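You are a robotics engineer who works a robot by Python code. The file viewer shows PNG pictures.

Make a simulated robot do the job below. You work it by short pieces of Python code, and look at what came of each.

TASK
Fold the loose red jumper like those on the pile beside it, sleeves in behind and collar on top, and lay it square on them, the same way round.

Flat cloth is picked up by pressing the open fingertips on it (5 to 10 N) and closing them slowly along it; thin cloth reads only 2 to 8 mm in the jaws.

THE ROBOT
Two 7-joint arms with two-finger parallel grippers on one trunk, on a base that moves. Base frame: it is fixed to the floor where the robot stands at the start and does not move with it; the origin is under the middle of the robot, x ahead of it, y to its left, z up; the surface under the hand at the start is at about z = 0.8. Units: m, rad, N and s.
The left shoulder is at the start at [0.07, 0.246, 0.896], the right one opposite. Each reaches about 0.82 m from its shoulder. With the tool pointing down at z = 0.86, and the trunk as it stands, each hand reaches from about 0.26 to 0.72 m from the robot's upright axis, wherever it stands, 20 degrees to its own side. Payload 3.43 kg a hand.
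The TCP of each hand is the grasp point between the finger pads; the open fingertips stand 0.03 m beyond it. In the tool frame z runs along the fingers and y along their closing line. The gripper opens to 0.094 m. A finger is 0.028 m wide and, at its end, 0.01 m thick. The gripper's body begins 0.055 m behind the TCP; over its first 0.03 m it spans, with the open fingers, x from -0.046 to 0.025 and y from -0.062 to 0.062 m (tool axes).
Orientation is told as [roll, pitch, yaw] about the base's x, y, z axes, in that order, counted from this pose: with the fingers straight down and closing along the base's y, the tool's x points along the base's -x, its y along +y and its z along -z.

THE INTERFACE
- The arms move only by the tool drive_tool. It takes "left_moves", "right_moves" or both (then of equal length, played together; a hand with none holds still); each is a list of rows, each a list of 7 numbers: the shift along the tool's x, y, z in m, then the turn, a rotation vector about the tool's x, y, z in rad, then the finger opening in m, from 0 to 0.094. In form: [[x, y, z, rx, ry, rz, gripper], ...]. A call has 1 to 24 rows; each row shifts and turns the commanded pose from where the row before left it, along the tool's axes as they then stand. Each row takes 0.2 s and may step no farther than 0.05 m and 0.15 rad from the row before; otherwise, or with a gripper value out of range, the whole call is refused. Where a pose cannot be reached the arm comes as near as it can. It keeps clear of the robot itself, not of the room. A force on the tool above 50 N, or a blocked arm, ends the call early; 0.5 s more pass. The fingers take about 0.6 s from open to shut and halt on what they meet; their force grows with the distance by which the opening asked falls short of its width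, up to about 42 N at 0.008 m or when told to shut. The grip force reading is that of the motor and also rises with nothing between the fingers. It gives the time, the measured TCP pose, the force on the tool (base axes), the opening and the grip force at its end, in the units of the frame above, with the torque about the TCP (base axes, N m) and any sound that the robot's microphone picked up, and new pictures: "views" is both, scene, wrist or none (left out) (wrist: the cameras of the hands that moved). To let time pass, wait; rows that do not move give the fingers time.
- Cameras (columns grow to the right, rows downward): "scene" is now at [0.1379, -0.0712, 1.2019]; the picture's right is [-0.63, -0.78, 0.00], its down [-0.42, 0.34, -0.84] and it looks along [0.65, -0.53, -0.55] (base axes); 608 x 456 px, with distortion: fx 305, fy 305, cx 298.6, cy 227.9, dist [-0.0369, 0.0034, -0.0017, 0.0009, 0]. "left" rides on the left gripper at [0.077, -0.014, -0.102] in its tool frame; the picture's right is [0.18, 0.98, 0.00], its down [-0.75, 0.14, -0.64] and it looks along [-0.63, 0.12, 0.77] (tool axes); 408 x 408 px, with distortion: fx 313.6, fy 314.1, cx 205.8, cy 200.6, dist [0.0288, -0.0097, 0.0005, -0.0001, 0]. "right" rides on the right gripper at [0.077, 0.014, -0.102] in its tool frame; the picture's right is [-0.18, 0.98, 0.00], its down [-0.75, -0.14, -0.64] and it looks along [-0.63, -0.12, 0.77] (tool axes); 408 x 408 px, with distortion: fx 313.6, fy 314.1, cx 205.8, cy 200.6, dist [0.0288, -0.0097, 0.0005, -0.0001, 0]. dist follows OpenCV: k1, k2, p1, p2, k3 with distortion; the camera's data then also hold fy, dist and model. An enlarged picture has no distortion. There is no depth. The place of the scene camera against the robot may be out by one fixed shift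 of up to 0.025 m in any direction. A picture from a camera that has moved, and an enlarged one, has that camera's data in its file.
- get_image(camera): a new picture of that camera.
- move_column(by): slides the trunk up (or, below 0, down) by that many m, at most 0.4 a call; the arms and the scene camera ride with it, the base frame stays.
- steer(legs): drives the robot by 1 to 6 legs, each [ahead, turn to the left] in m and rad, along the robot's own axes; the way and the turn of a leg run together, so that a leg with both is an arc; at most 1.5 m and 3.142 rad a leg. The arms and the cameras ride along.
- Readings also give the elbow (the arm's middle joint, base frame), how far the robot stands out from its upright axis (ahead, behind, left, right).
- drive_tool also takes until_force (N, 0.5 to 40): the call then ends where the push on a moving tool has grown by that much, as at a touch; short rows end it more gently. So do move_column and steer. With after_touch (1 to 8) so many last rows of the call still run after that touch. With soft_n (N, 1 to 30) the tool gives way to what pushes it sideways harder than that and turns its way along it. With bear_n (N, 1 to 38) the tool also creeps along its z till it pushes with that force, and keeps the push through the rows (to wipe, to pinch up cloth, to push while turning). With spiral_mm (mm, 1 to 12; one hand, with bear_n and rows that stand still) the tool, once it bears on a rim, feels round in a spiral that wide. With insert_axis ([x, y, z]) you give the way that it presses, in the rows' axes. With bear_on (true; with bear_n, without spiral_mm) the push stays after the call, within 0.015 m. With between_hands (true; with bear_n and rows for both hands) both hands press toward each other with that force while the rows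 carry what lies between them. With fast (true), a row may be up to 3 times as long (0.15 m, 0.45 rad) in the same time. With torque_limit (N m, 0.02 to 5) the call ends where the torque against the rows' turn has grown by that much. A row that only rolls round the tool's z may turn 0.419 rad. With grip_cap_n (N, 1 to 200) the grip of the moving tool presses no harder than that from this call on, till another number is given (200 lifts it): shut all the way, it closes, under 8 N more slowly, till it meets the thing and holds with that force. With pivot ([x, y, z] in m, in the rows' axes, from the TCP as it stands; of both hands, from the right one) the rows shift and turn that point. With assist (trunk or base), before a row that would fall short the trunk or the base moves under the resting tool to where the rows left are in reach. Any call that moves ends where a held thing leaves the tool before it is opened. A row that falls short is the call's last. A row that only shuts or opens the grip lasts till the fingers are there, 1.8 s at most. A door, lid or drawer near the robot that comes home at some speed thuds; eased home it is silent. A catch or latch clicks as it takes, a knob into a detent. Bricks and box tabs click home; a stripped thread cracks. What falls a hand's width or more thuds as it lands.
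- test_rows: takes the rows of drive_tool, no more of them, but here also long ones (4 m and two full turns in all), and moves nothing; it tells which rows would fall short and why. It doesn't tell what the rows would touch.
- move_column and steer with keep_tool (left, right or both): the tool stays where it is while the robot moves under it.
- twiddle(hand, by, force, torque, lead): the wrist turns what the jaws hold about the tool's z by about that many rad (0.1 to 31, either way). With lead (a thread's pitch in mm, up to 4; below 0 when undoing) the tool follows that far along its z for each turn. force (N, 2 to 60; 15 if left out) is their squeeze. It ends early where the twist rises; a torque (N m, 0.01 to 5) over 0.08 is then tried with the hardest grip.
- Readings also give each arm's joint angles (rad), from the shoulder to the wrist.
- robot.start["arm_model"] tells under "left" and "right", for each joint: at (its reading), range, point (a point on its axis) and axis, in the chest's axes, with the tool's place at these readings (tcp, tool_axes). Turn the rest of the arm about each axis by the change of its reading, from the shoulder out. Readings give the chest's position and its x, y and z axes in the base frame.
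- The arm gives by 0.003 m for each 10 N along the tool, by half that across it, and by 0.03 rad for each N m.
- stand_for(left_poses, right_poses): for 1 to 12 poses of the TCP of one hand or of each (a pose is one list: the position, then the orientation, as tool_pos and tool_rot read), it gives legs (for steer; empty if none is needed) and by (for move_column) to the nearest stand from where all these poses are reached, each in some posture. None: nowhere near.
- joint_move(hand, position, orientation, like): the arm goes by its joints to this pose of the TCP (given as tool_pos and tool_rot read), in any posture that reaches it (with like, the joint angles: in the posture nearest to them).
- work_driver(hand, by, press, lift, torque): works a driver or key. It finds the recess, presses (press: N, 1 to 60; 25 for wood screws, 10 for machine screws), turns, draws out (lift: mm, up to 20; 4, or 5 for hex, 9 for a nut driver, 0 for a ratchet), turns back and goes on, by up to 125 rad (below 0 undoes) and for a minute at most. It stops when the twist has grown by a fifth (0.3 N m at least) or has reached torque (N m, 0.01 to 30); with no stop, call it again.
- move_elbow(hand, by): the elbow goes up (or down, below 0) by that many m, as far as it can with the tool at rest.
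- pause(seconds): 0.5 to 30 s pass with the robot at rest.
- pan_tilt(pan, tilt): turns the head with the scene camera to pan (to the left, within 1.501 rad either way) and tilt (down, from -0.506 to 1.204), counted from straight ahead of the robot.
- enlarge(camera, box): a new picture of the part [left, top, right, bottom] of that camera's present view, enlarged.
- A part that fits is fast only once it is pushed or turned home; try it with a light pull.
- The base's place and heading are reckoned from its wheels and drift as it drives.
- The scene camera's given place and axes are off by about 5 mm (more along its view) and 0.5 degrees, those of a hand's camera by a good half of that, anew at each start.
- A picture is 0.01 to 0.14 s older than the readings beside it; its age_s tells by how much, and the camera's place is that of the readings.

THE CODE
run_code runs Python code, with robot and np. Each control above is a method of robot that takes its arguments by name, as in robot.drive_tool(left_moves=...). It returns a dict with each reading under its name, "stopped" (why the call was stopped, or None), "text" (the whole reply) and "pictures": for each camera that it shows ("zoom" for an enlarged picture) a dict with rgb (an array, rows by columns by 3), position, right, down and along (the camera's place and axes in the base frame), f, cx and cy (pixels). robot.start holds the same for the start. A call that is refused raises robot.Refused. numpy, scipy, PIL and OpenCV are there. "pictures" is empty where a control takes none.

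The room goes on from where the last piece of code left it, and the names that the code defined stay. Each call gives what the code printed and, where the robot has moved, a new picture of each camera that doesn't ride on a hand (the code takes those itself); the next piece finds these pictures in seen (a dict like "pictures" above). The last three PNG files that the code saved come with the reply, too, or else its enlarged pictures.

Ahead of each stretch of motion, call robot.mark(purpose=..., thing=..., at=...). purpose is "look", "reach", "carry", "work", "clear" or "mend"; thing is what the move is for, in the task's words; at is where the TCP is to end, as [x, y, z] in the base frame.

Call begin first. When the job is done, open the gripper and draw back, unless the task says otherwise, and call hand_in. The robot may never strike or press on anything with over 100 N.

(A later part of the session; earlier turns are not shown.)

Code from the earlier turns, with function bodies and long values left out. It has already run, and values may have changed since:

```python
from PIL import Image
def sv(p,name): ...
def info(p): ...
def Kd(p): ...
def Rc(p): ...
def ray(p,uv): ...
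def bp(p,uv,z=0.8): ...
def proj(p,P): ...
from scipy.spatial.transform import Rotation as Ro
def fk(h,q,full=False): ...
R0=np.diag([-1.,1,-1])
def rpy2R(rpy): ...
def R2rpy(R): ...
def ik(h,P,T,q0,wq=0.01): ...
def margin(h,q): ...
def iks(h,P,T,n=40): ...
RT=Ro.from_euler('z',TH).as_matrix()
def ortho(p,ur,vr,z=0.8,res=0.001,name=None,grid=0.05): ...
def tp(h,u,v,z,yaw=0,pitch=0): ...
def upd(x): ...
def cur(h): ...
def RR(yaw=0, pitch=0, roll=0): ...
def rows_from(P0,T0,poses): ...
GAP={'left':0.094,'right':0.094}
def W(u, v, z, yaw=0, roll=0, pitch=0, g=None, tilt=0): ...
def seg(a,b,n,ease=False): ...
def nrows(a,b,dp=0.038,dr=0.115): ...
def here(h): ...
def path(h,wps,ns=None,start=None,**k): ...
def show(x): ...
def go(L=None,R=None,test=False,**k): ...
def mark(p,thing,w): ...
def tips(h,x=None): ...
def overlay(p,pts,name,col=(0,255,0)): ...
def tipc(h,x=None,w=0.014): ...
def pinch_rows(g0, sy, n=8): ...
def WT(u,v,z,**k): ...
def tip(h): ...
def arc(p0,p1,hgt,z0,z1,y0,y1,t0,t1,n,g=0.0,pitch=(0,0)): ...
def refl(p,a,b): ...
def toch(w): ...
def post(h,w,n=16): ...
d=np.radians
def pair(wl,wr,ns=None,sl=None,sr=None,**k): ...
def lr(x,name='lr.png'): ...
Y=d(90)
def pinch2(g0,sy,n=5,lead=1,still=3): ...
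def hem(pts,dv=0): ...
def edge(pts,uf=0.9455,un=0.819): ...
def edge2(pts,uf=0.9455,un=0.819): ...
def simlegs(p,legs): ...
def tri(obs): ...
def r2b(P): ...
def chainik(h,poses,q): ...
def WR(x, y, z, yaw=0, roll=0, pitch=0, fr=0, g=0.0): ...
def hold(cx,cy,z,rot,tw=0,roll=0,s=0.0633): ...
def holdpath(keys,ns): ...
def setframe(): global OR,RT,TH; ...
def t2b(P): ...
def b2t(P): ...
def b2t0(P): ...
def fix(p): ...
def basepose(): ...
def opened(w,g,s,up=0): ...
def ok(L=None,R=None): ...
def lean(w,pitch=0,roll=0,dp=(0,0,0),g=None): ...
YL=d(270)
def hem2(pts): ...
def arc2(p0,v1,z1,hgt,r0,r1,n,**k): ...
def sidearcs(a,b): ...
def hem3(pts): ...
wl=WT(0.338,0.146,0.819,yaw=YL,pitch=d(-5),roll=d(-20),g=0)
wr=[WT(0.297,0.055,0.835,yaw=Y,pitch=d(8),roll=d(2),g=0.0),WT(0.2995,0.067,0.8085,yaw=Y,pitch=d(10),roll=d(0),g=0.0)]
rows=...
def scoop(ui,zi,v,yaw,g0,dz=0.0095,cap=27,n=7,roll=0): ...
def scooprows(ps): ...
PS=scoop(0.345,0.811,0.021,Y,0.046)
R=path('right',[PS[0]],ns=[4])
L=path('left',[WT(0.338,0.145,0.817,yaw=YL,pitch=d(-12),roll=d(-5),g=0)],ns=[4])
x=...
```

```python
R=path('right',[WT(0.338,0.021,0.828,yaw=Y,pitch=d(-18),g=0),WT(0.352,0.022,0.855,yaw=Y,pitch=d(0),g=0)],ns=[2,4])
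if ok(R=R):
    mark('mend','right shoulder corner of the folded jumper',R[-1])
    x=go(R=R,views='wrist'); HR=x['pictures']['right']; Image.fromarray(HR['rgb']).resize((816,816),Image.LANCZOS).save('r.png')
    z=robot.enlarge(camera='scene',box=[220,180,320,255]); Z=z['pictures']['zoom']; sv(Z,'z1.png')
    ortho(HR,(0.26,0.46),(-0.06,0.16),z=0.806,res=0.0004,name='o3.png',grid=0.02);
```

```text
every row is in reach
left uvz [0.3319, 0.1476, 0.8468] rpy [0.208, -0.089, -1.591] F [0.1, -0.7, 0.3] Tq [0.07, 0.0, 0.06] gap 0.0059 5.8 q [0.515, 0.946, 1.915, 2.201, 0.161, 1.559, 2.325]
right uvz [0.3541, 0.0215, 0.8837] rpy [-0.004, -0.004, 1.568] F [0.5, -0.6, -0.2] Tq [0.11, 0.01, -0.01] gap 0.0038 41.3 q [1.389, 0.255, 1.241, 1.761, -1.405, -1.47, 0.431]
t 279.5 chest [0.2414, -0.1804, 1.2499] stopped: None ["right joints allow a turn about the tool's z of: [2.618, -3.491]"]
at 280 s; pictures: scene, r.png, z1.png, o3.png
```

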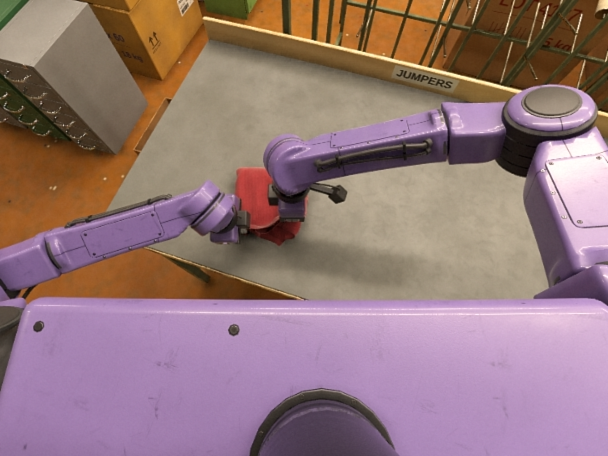

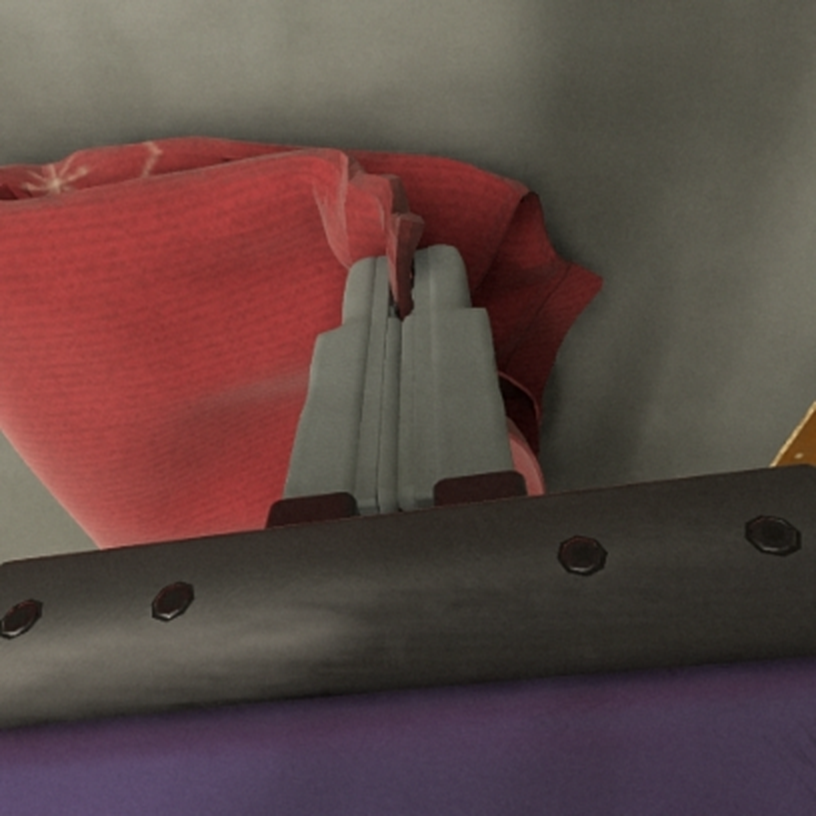

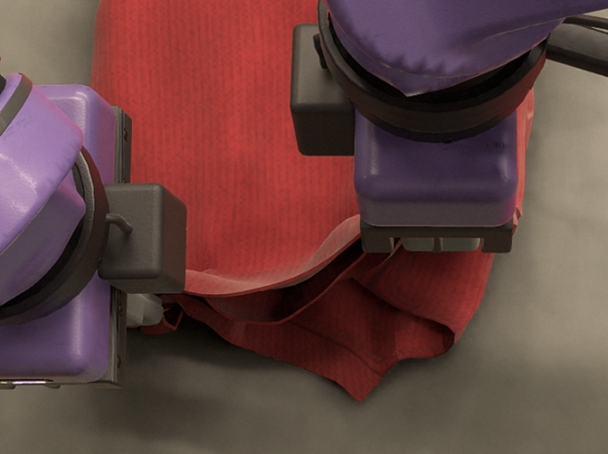

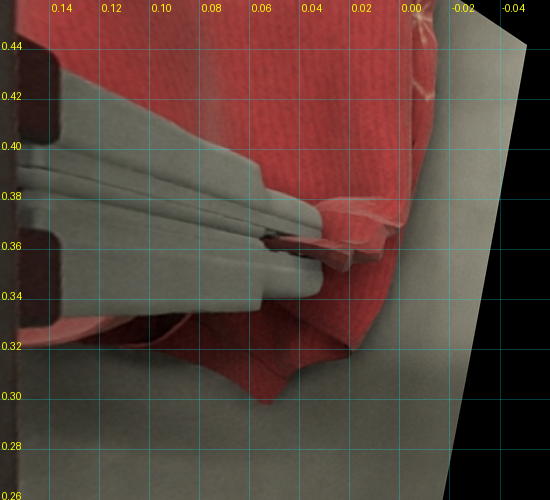

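```python
import inspect
ps=robot.get_image(camera='scene')['pictures']['scene']
pr=robot.get_image(camera='right')['pictures']['right']
pl=robot.get_image(camera='left')['pictures']['left']
print(tip('left'),tip('right'),GAP)
q=proj(fix(ps),t2b(np.array([[0.25,0.22,0.8],[0.25,-0.08,0.8],[0.55,0.22,0.8],[0.55,-0.08,0.8]])))
print(q)
z=robot.enlarge(camera='scene',box=[int(q[:,0].min()),int(q[:,1].min()),int(q[:,0].max()),int(min(455,q[:,1].max()))])['pictures']['zoom']
sv(z,'a.png')
Image.fromarray(np.asarray(pr['rgb']).astype(np.uint8)).resize((816,816),Image.LANCZOS).save('b.png')
Image.fromarray(np.asarray(pl['rgb']).astype(np.uint8)).resize((816,816),Image.LANCZOS).save('c.png')
```

```text
[0.33808456 0.14483898 0.8175628 ] [0.3542302  0.02160183 0.85370048] {'left': 0.0, 'right': 0.0}
[[207.5272501  265.17287519]
 [335.22657885 264.88267483]
 [219.10310873 156.94458734]
 [329.9818128  156.43276777]]
at 280 s; pictures: a.png, b.png, c.png
```

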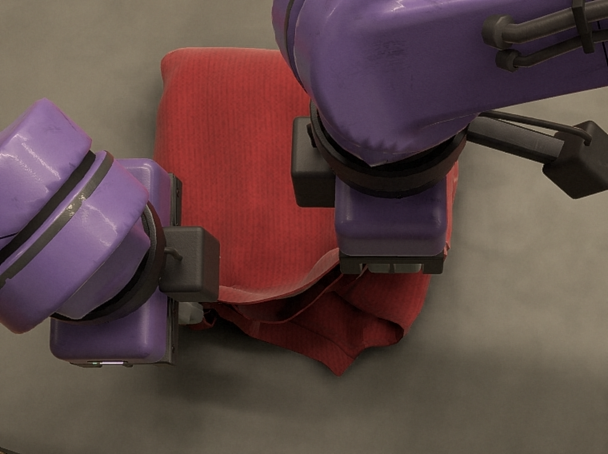

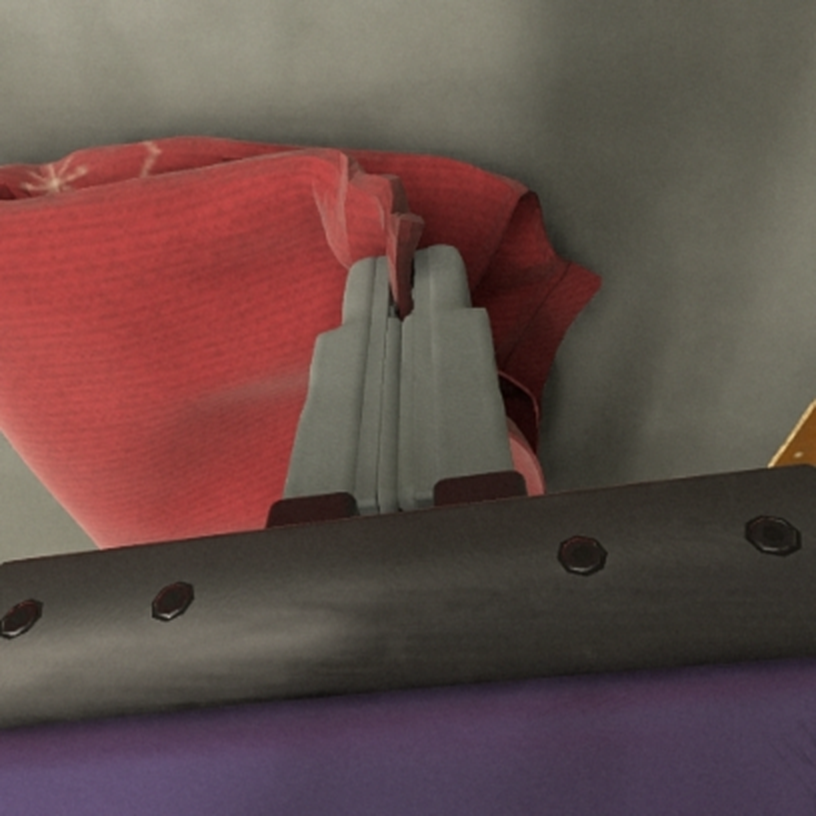

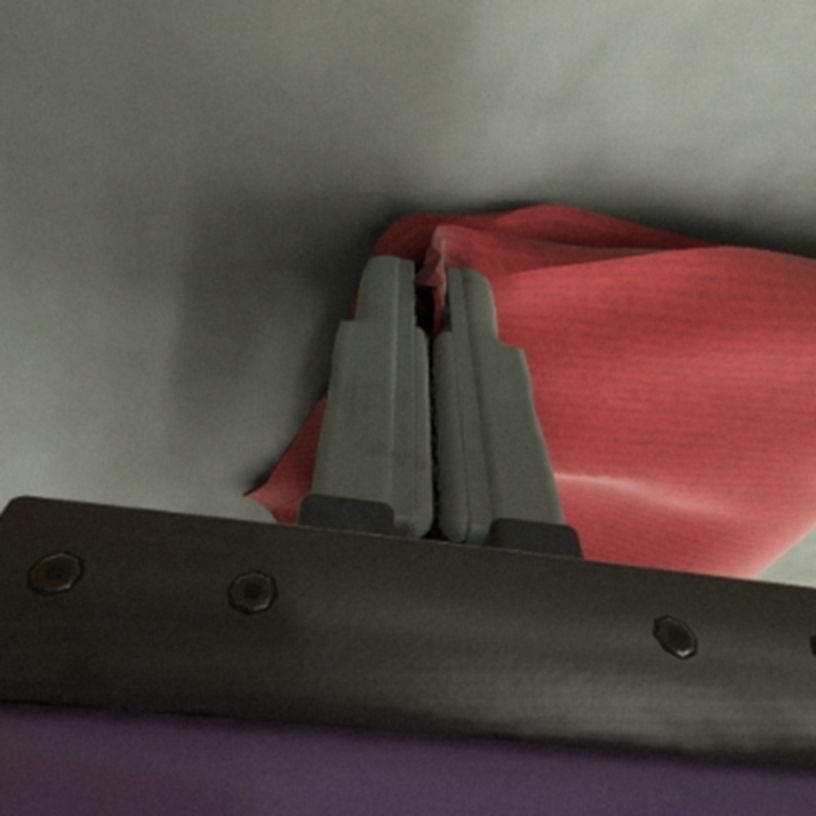

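```python
a=ortho(fix(z),(0.26,0.52),(-0.06,0.20),z=0.806,res=0.0004,name='a.png',grid=0.02)
zr=robot.enlarge(camera='right',box=[100,30,330,260])['pictures']['zoom']
sv(zr,'b.png')
b=ortho(pr,(0.26,0.46),(-0.06,0.14),z=0.806,res=0.0003,name='c.png',grid=0.02)
print(np.asarray(zr['rgb']).shape)
for h in ('left','right'):
    print(h,[ (np.round(j['range'],2)) for j in robot.start['arm_model'][h]['joints']] if 'joints' in robot.start['arm_model'][h] else robot.start['arm_model'][h].keys())
```

```text
(408, 408, 3)
left dict_keys(['at', 'range', 'point', 'axis', 'slides', 'tcp', 'tool_axes'])
right dict_keys(['at', 'range', 'point', 'axis', 'slides', 'tcp', 'tool_axes'])
at 280 s; pictures: a.png, b.png, c.png
```

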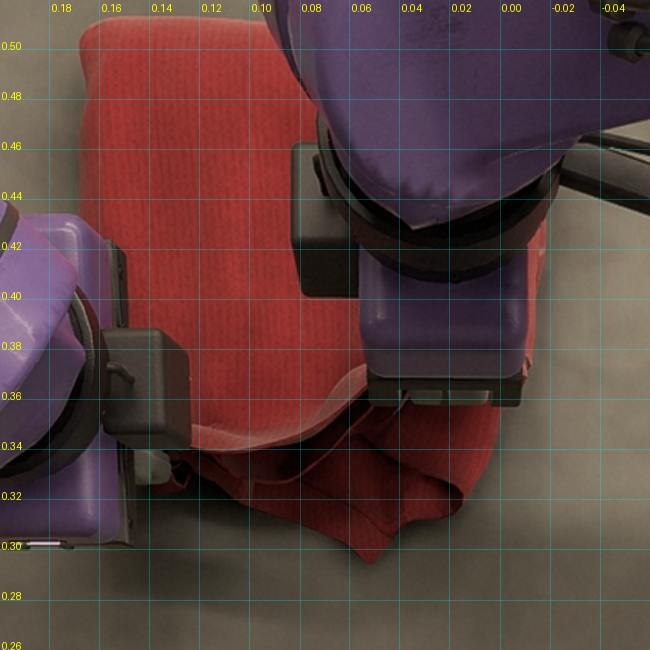

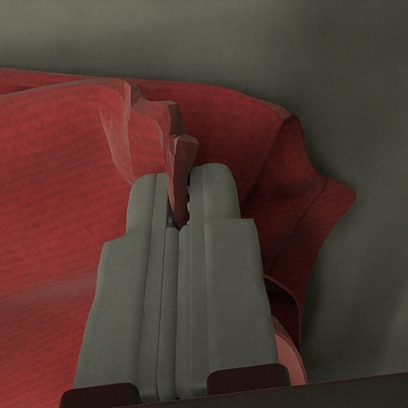

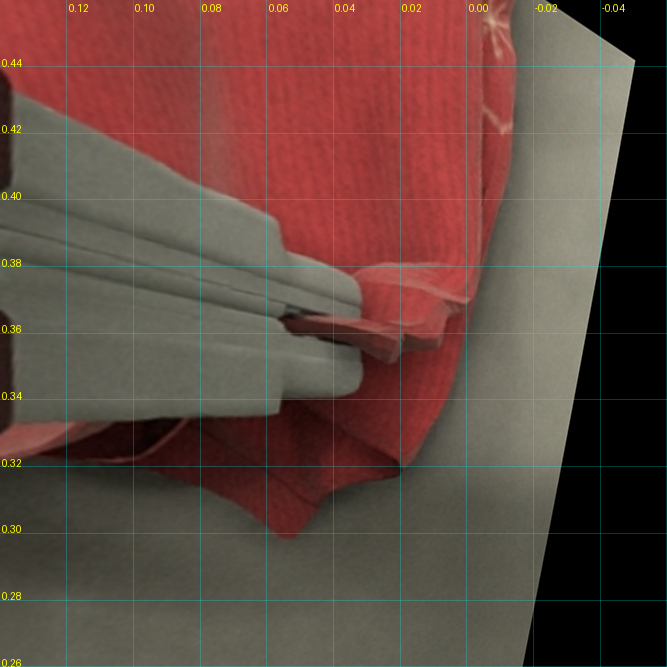

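```python
def DG(n_,t_,z,ang=55,tilt=0,g=0.046):
    # fingertip pose for a diagonal pinch: n along the closing line (inward), t across; tilt lowers the outer finger
    a=d(ang); n=np.array([np.cos(a),np.sin(a),0]); t=np.array([np.sin(a),-np.cos(a),0])
    p=n*n_+t*t_+np.array([0,0,z])
    ax=np.array([-n[1],n[0],0])
    T=RT@Ro.from_rotvec(-d(tilt)*ax).as_matrix()@Ro.from_euler('z',d(90+ang)).as_matrix()@R0
    return (t2b(p)-0.03*T[:,2],T,g)
w=DG(0.209,0.262,0.84,tilt=14); print(b2t(w[0]),RT.T@w[1])
l0=here('left'); l1=lean(l0,roll=-13,dp=(0,0,-0.001))
r1=WT(0.346,0.040,0.819,yaw=Y,pitch=d(-22),g=0.0)
r2=WT(0.343,0.040,0.821,yaw=Y,pitch=d(-18),g=0.022)
r3=WT(0.312,0.036,0.822,yaw=Y+d(8),pitch=d(-8),g=0.022)
r4=DG(0.205,0.258,0.848,tilt=14,g=0.046)
L,R=pair([l1,l1,l1,l1],[r1,r2,r3,r4],[6,3,4,7])
if ok(L,R):
    mark('mend','red jumper: hem corner onto the right shoulder',r4)
    x=go(L,R,views='both')
    pr=x['pictures']['right']
    Image.fromarray(np.asarray(pr['rgb']).astype(np.uint8)).resize((816,816),Image.LANCZOS).save('b.png')
    ortho(pr,(0.26,0.46),(-0.06,0.14),z=0.81,res=0.0003,name='c.png',grid=0.02)
```

```text
[0.33033249 0.01498063 0.86910887] [[ 8.19152044e-01 -5.56538765e-01  1.38760699e-01]
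 [-5.73576436e-01 -7.94819728e-01  1.98170815e-01]
 [ 7.60133910e-17 -2.41921896e-01 -9.70295726e-01]]
every row is in reach
left uvz [0.3317, 0.1544, 0.8444] rpy [0.215, -0.311, -1.591] F [0.1, -1.5, -0.1] Tq [0.18, -0.03, 0.08] gap 0.0059 6.2 q [0.379, 1.075, 2.04, 2.204, 0.421, 1.182, 2.358]
right uvz [0.3245, 0.0142, 0.8769] rpy [-0.239, 0.002, 2.532] F [0.1, 0.3, -0.2] Tq [0.0, 0.03, 0.01] gap 0.0464 0.1 q [1.419, 0.379, 1.127, 2.007, -1.796, -1.206, -0.387]
t 284.3 chest [0.2412, -0.18, 1.2503] stopped: None ["left joints allow a turn about the tool's z of: [6.283, -0.873]", "right joints allow a turn about the tool's z of: [3.491, -2.967]"]
at 284 s; pictures: scene, b.png, c.png
```

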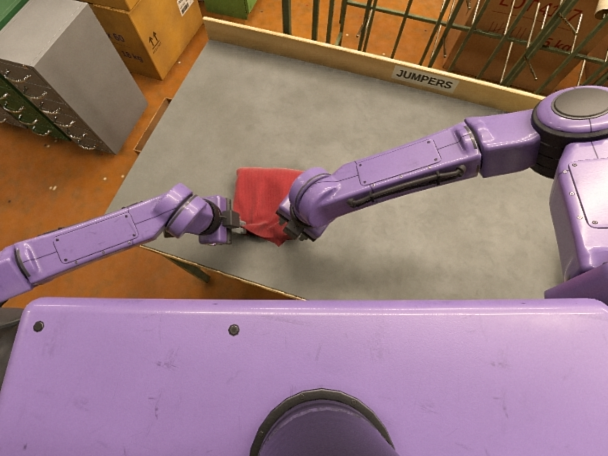

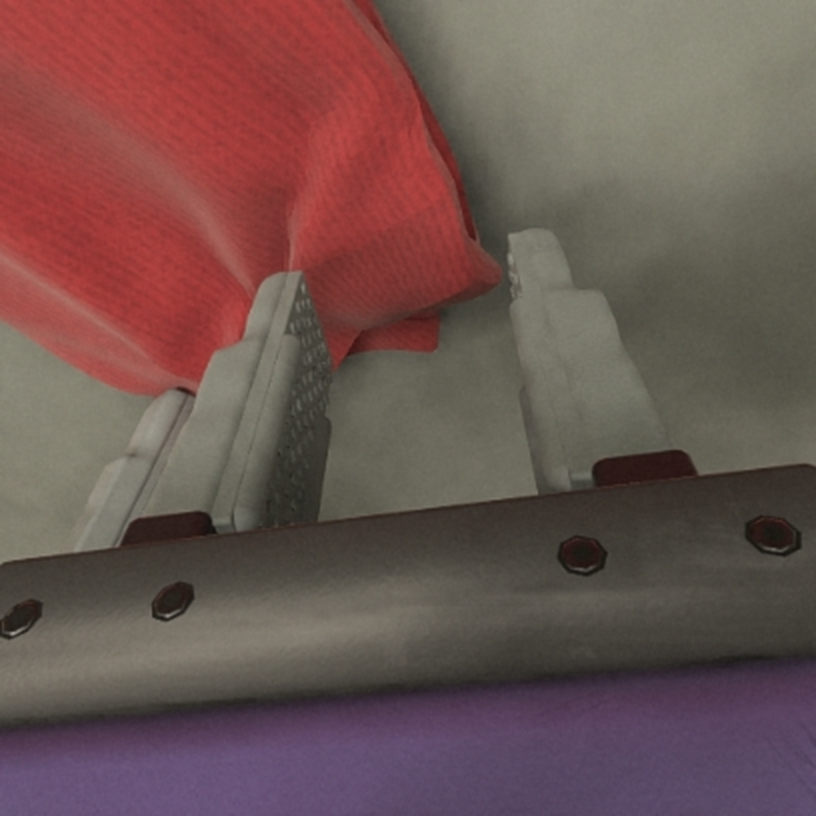

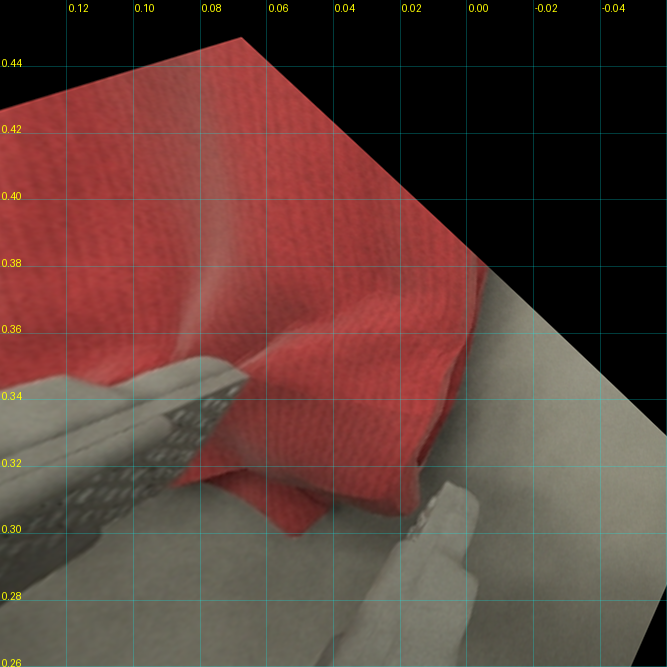

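```python
ra=DG(0.175,0.286,0.824,ang=62,tilt=14,g=0.046)
rb=DG(0.175,0.286,0.802,ang=62,tilt=14,g=0.046)
R=path('right',[ra],[3]); R2=path('right',[rb],[6],start=ra)
if ok(None,R+R2):
    mark('reach','red jumper: right shoulder and hem corner',rb)
    x0=go(None,R)
    x=go(None,R2,until_force=7,views='wrist')
    print(tip('right'))
    pr=x['pictures']['right']
    Image.fromarray(np.asarray(pr['rgb']).astype(np.uint8)).resize((816,816),Image.LANCZOS).save('b.png')
    def cop(x,x0,h='right'):
        F=np.array(x[h+'_ft_force'])-np.array(x0[h+'_ft_force']); Tq=np.array(x[h+'_torque'])-np.array(x0[h+'_torque'])
        T=rpy2R(x[h+'_tool_rot']); r=0.03*T[:,2]
        Tt=Tq-np.cross(r,F); Ft=T.T@F; Tt=T.T@Tt
        return np.round(Ft,1), 'cop y',round(Tt[0]/Ft[2],4),'cop x',round(-Tt[1]/Ft[2],4)
    print(cop(x,x0))
```

```text
every row is in reach
left uvz [0.3317, 0.1544, 0.8445] rpy [0.215, -0.311, -1.591] F [0.2, -1.5, -0.2] Tq [0.17, -0.02, 0.08] gap 0.0059 5.7 q [0.379, 1.075, 2.04, 2.204, 0.421, 1.182, 2.358]
right uvz [0.3311, 0.0138, 0.8534] rpy [-0.243, -0.002, 2.652] F [-0.3, -0.4, 0.7] Tq [0.08, -0.02, 0.02] gap 0.0464 0.1 q [1.386, 0.372, 1.098, 1.936, -1.819, -1.112, -0.583]
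t 285.4 chest [0.2412, -0.1801, 1.2503] stopped: None ["right joints allow a turn about the tool's z of: [3.665, -2.967]"]
left uvz [0.3317, 0.1541, 0.8444] rpy [0.215, -0.311, -1.591] F [-0.4, -1.0, 0.2] Tq [0.13, -0.08, 0.11] gap 0.0059 5.2 q [0.379, 1.075, 2.04, 2.206, 0.422, 1.182, 2.358]
right uvz [0.3311, 0.0142, 0.8387] rpy [-0.243, -0.002, 2.652] F [0.1, 0.5, 1.0] Tq [0.01, 0.01, 0.02] gap 0.0464 0.1 q [1.349, 0.361, 1.094, 1.901, -1.85, -1.098, -0.592]
t 287.1 chest [0.2412, -0.1804, 1.2501] stopped: stopped in row 6 (right hand): the force on the tool changed by as much as was asked; the commanded pose now lies on the row's line, as far along as the tool got ["right joints allow a turn about the tool's z of: [4.363, -3.142]", "stopped in row 6 (right hand): the force on the tool changed by as much as was asked; the commanded pose now lies on the row's line, as far along as the tool got"]
[0.33439862 0.02062479 0.80958144]
(array([-0.2, -1. , -0.1]), 'cop y', np.float64(1.7858), 'cop x', np.float64(0.3704))
at 287 s; pictures: scene, b.png
```

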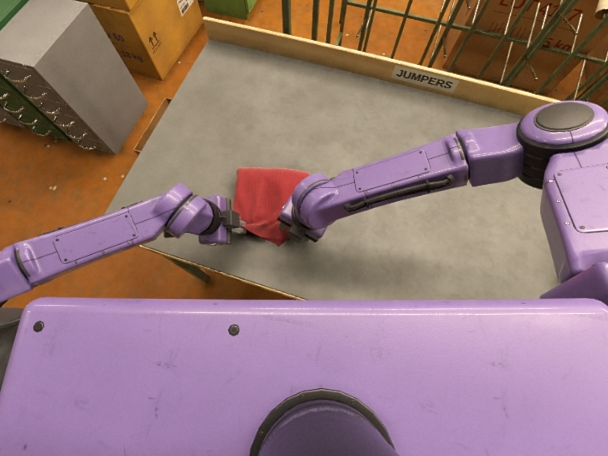

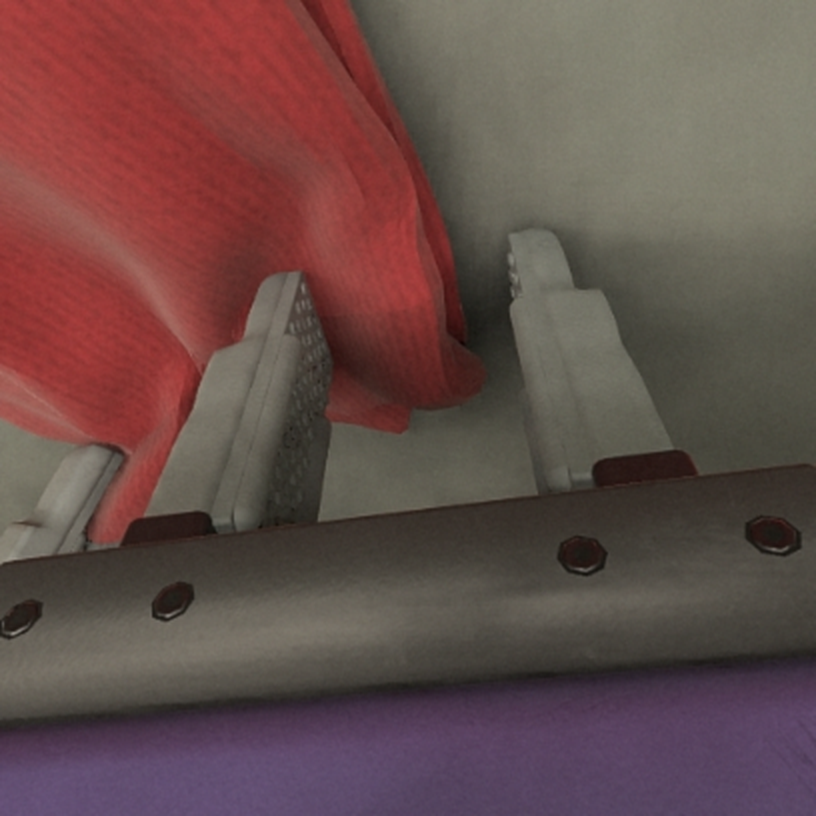

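```python
xz=x
mark('work','red jumper: right shoulder and hem corner',here('right'))
x=upd(robot.drive_tool(right_moves=[[0,0,0,0,0,0,0.046]]*4,bear_n=8,bear_on=True,views='wrist'))
show(x); print(tip('right'),cop(x,xz))
pr=x['pictures']['right']
Image.fromarray(np.asarray(pr['rgb']).astype(np.uint8)).resize((816,816),Image.LANCZOS).save('b.png')
```

```text
left uvz [0.3312, 0.1542, 0.8446] rpy [0.216, -0.309, -1.591] F [0.1, -1.1, 0.4] Tq [0.16, -0.03, 0.08] gap 0.0059 5.2 q [0.379, 1.075, 2.039, 2.204, 0.421, 1.182, 2.358]
right uvz [0.3308, 0.0143, 0.8385] rpy [-0.241, 0.0, 2.652] F [-0.1, -0.1, 8.9] Tq [-0.18, 0.07, 0.02] gap 0.0463 0.2 q [1.349, 0.358, 1.093, 1.899, -1.85, -1.1, -0.59]
t 288.1 chest [0.2404, -0.1802, 1.2502] stopped: None ["right joints allow a turn about the tool's z of: [4.363, -3.142]"]
[0.33421135 0.02061917 0.80936701] (array([ 0.2, -1.3, -7.8]), 'cop y', np.float64(0.0292), 'cop x', np.float64(0.0069))
at 288 s; pictures: scene, b.png
```

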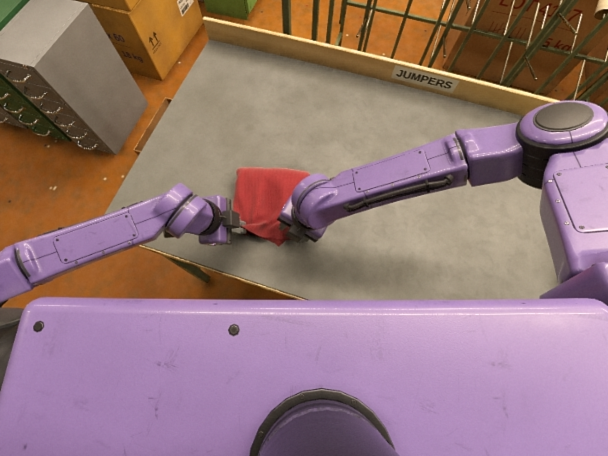

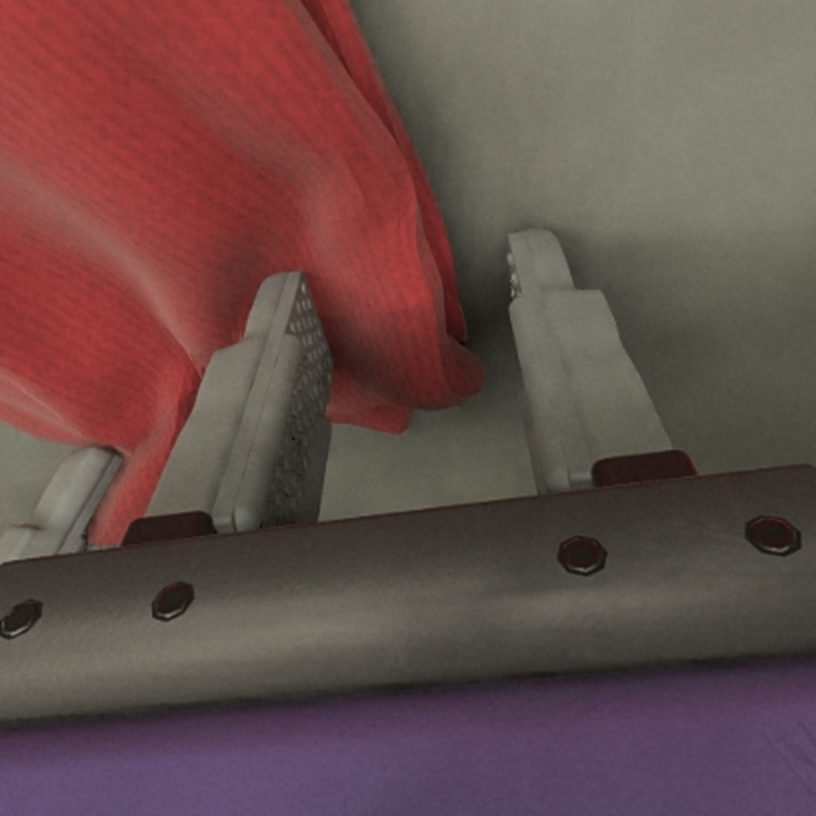

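```python
gs=[0.046,0.046,0.041,0.036,0.031,0.026,0.026]
dg=np.r_[0,-np.diff(gs)]; sh=0.7*np.r_[dg[1:],0]+0.3*dg
rows=[[0,float(-s/2),float(s*np.tan(d(14))),0,0,0,g] for s,g in zip(sh,gs)]
x=upd(robot.drive_tool(right_moves=rows,bear_n=8,bear_on=True,views='wrist')); GAP['right']=0.026
show(x); print(tip('right'),cop(x,xz))
pr=x['pictures']['right']
Image.fromarray(np.asarray(pr['rgb']).astype(np.uint8)).resize((816,816),Image.LANCZOS).save('b.png')
zr=robot.enlarge(camera='right',box=[130,90,290,250])['pictures']['zoom']
Image.fromarray(np.asarray(zr['rgb']).astype(np.uint8)).resize((816,816),Image.LANCZOS).save('c.png')
```

```text
left uvz [0.3313, 0.154, 0.8448] rpy [0.216, -0.309, -1.591] F [-0.8, -1.1, -0.1] Tq [0.11, -0.13, 0.13] gap 0.0059 5.4 q [0.379, 1.075, 2.04, 2.206, 0.421, 1.182, 2.358]
right uvz [0.3363, 0.0238, 0.8362] rpy [-0.244, 0.004, 2.65] F [-1.4, -2.1, 6.1] Tq [0.02, -0.03, 0.02] gap 0.0257 0.6 q [1.346, 0.323, 1.096, 1.859, -1.84, -1.094, -0.593]
t 289.9 chest [0.2404, -0.1806, 1.2501] stopped: None ["right joints allow a turn about the tool's z of: [4.363, -2.967]"]
[0.33978179 0.03011817 0.80708885] (array([ 0.3,  1.7, -5.7]), 'cop y', np.float64(-0.0144), 'cop x', np.float64(0.0029))
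at 290 s; pictures: scene, b.png, c.png
```

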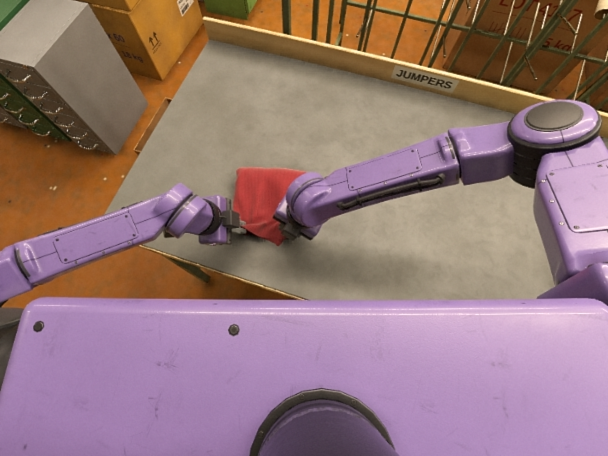

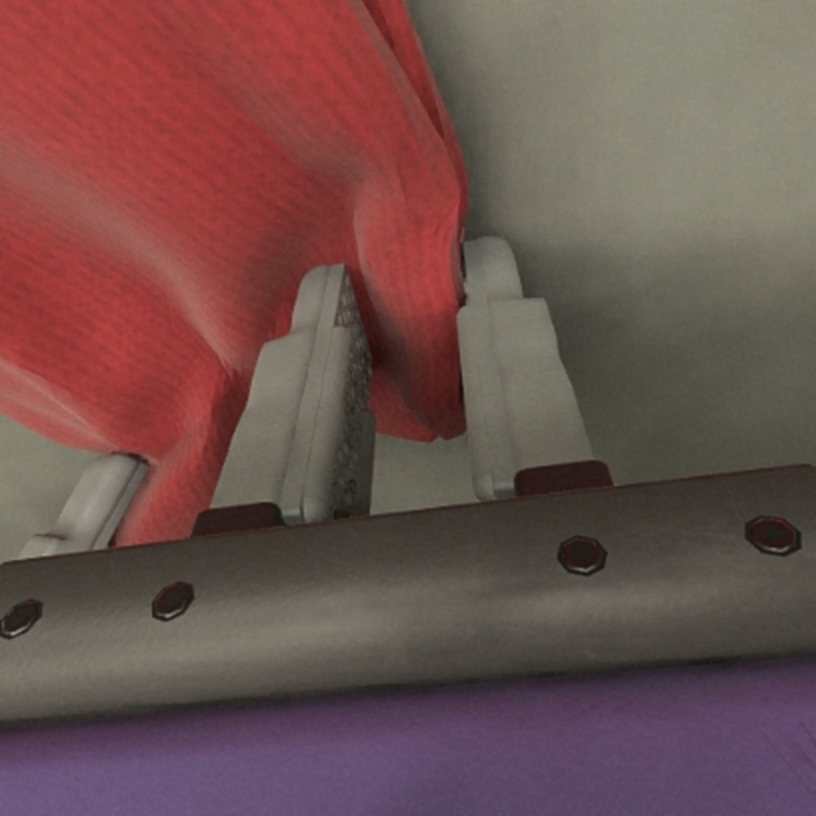

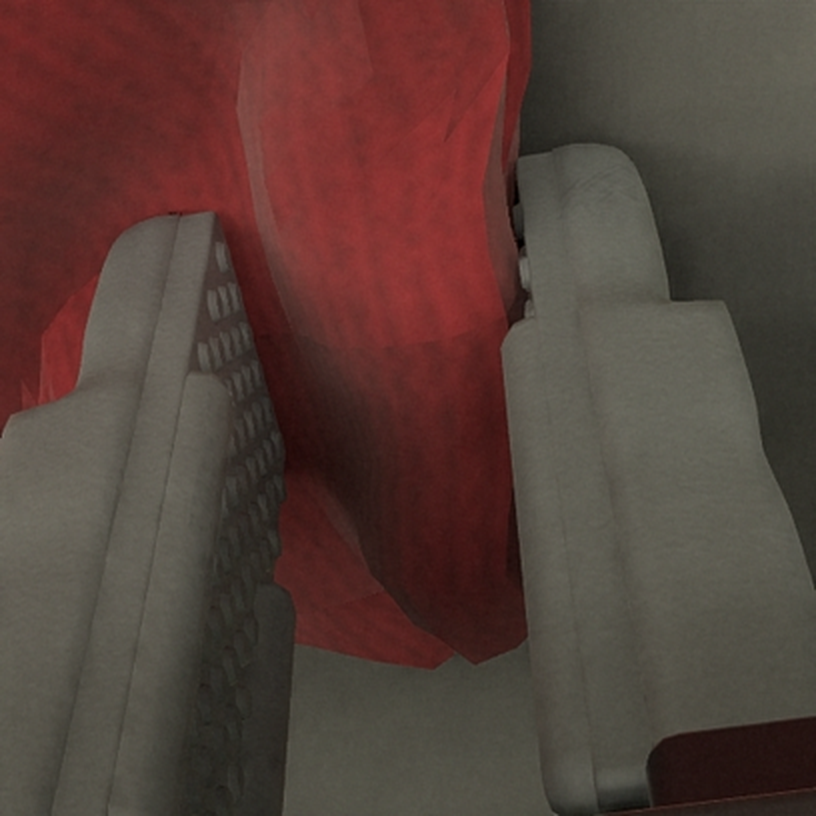

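```python
P0,T0_=cur('right'); piv=P0+T0_@np.array([0,-0.0257/2-0.002,0.03])
def pz(g,dt):
    T=T0_@Ro.from_euler('x',d(dt)).as_matrix()
    return (piv-T@np.array([0,-g/2-0.002,0.03]),T,g)
# check sign: outer tip must go down with positive dt
o=lambda w:(w[0]+w[1]@np.array([0,w[2]/2+0.003,0.03]))[2]
print(o(pz(0.0257,0)),o(pz(0.0257,3)))
sg=1 if o(pz(0.0257,3))<o(pz(0.0257,0)) else -1
ps_=[pz(0.0257,0),pz(0.022,sg*2.5),pz(0.018,sg*5.5),pz(0.014,sg*9),pz(0.010,sg*10)]
print([round(o(w),4) for w in ps_])
rows=scooprows(ps_); print(np.round(rows,4))
x=upd(robot.drive_tool(right_moves=rows,bear_n=10,views='wrist')); GAP['right']=0.0
show(x); print(tip('right'),cop(x,xz))
zr=robot.enlarge(camera='right',box=[110,70,310,270])['pictures']['zoom']
Image.fromarray(np.asarray(zr['rgb']).astype(np.uint8)).resize((816,816),Image.LANCZOS).save('c.png')
```

```text
0.8032597424865636 0.8017107971750838
[np.float64(0.8033), np.float64(0.803), np.float64(0.803), np.float64(0.8033), np.float64(0.8046)]
[[ 0.      0.      0.      0.      0.      0.      0.0257]
 [ 0.      0.      0.      0.      0.      0.      0.0257]
 [-0.     -0.0004  0.0004  0.0305  0.      0.      0.0257]
 [ 0.     -0.0005  0.0006  0.0497 -0.      0.      0.022 ]
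 [-0.     -0.0003  0.0006  0.0585  0.     -0.      0.018 ]
 [ 0.     -0.0011  0.0003  0.0305 -0.     -0.      0.014 ]
 [-0.     -0.0004  0.      0.0052 -0.      0.      0.    ]
 [ 0.      0.      0.      0.      0.      0.      0.    ]
 [ 0.      0.      0.      0.      0.      0.      0.    ]]
left uvz [0.3312, 0.1541, 0.8448] rpy [0.216, -0.309, -1.591] F [-0.4, -1.3, 0.1] Tq [0.17, -0.1, 0.1] gap 0.0059 5.9 q [0.379, 1.075, 2.04, 2.206, 0.421, 1.182, 2.358]
right uvz [0.3384, 0.0269, 0.8357] rpy [-0.424, 0.007, 2.654] F [-1.4, -1.8, 7.9] Tq [0.05, -0.14, 0.0] gap 0.0079 14.8 q [1.288, 0.417, 1.1, 1.923, -2.131, -0.949, -0.545]
t 292.1 chest [0.2404, -0.1805, 1.2501] stopped: None ["right joints allow a turn about the tool's z of: [4.538, -3.665]"]
[0.34432339 0.03769977 0.80835715] (array([ 0.2, -0.3, -7.4]), 'cop y', np.float64(-0.0147), 'cop x', np.float64(0.0127))
at 292 s; pictures: scene, c.png
```

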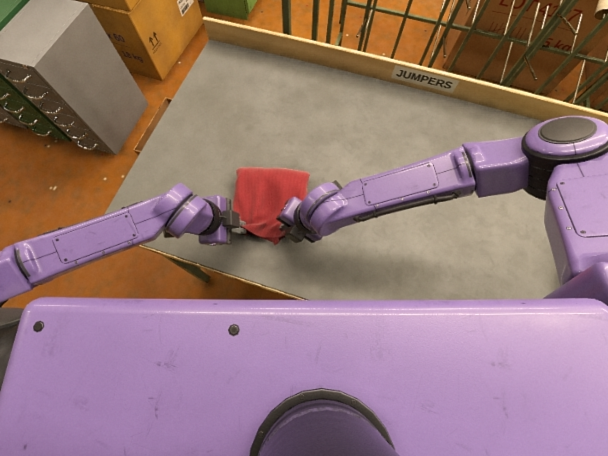

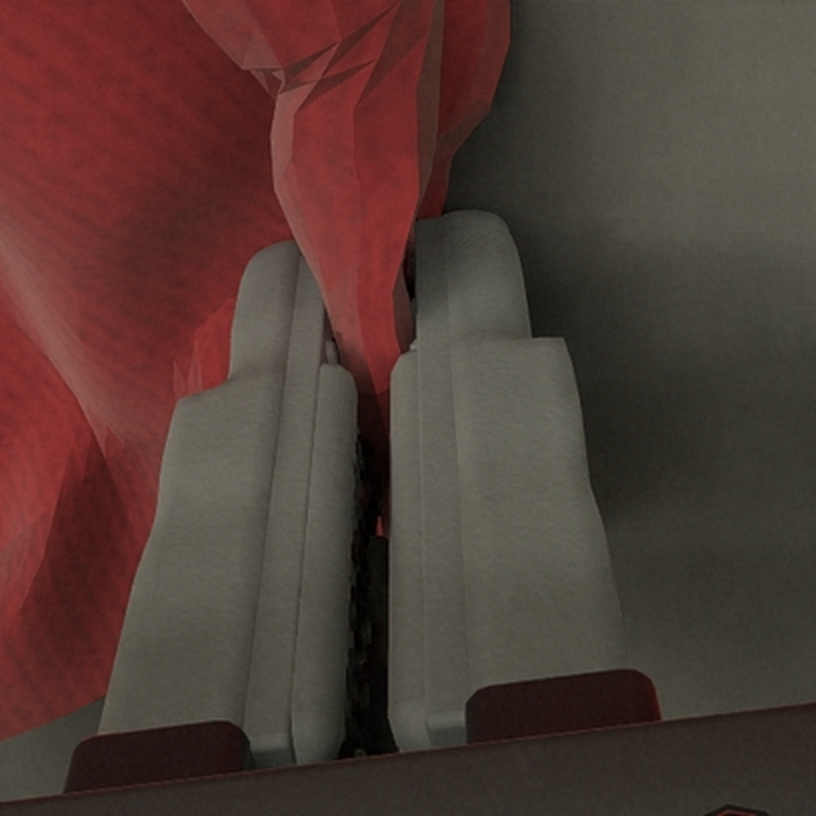

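```python
print(tip('left'),tip('right'))
l1=WT(0.345,0.148,0.865,yaw=YL,pitch=d(-12),roll=d(-15),g=0.0)
r1=WT(0.347,0.028,0.862,yaw=Y+d(45),pitch=d(-10),roll=d(22),g=0.0)
L,R=pair([l1],[r1],[7])
if ok(L,R):
    mark('carry','red jumper',r1)
    x=go(L,R,views='both')
    pr=x['pictures']['right']; pl=x['pictures']['left']
    Image.fromarray(np.hstack([np.asarray(pl['rgb']),np.asarray(pr['rgb'])]).astype(np.uint8)).resize((1428,714),Image.LANCZOS).save('b.png')
    z=robot.enlarge(camera='scene',box=[207,156,335,265])['pictures']['zoom']; sv(z,'a.png')
```

```text
[0.33743532 0.14509044 0.81688496] [0.34432339 0.03769977 0.80835715]
every row is in reach
left uvz [0.339, 0.1563, 0.8927] rpy [0.215, -0.258, -1.629] F [0.5, -0.8, -0.7] Tq [0.06, 0.03, 0.05] gap 0.0059 5.5 q [0.501, 1.107, 2.047, 2.297, 0.461, 1.356, 2.29]
right uvz [0.3425, 0.0173, 0.886] rpy [-0.391, -0.145, 2.418] F [-0.2, 0.1, 0.4] Tq [0.03, -0.02, 0.02] gap 0.0074 12.4 q [1.363, 0.511, 1.178, 2.032, -1.937, -1.002, -0.38]
t 294.1 chest [0.2413, -0.1802, 1.2501] stopped: None ["left joints allow a turn about the tool's z of: [6.283, -1.047]", "right joints allow a turn about the tool's z of: [4.014, -3.84]"]
at 294 s; pictures: scene, b.png, a.png
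```

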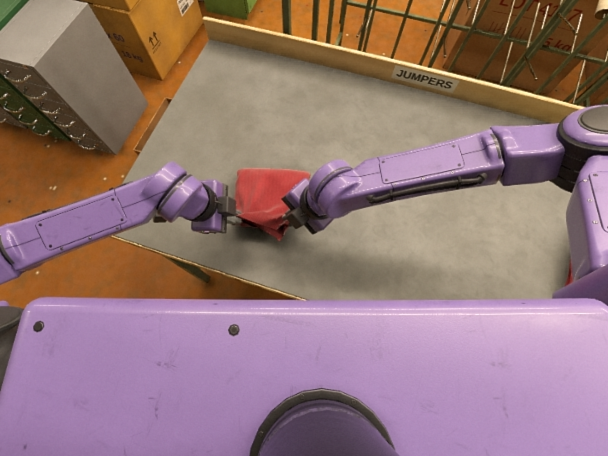

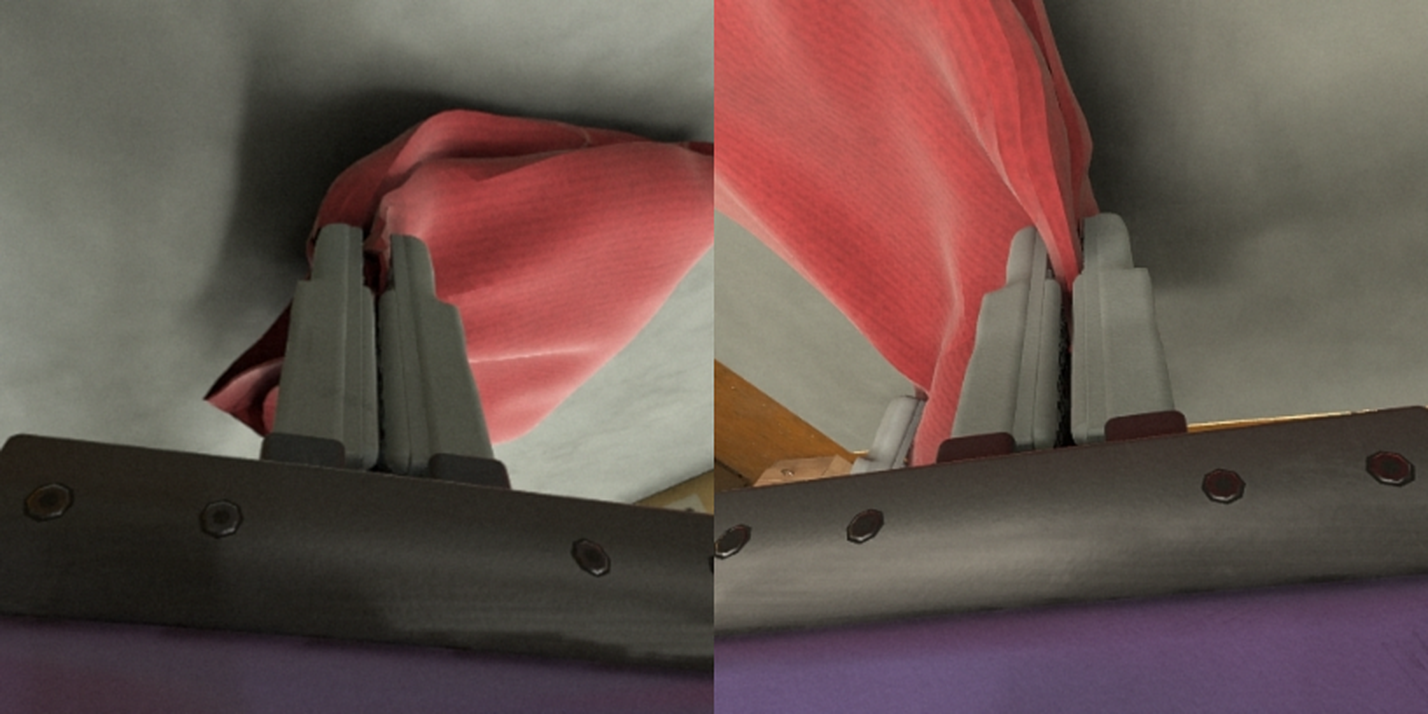

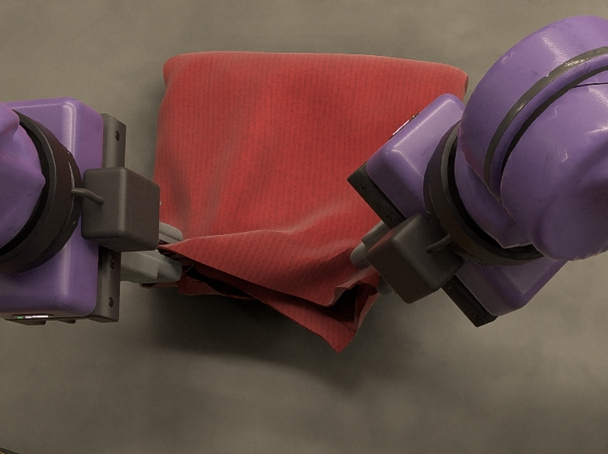

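```python
z2=robot.enlarge(camera='scene',box=[225,195,305,255])['pictures']['zoom']
im=np.asarray(z2['rgb']).astype(float); im=(255*(im/255)**0.65).astype(np.uint8)
Image.fromarray(im).resize((1216,912),Image.LANCZOS).save('a.png')
zl=robot.enlarge(camera='left',box=[100,40,320,260])['pictures']['zoom']
im=np.asarray(zl['rgb']).astype(float); im=(255*(im/255)**0.7).astype(np.uint8)
Image.fromarray(im).resize((816,816),Image.LANCZOS).save('b.png')
ortho(pl,(0.26,0.46),(0.04,0.24),z=0.815,res=0.0003,name='c.png',grid=0.02);
```

```text
at 294 s; pictures: a.png, b.png, c.png
```

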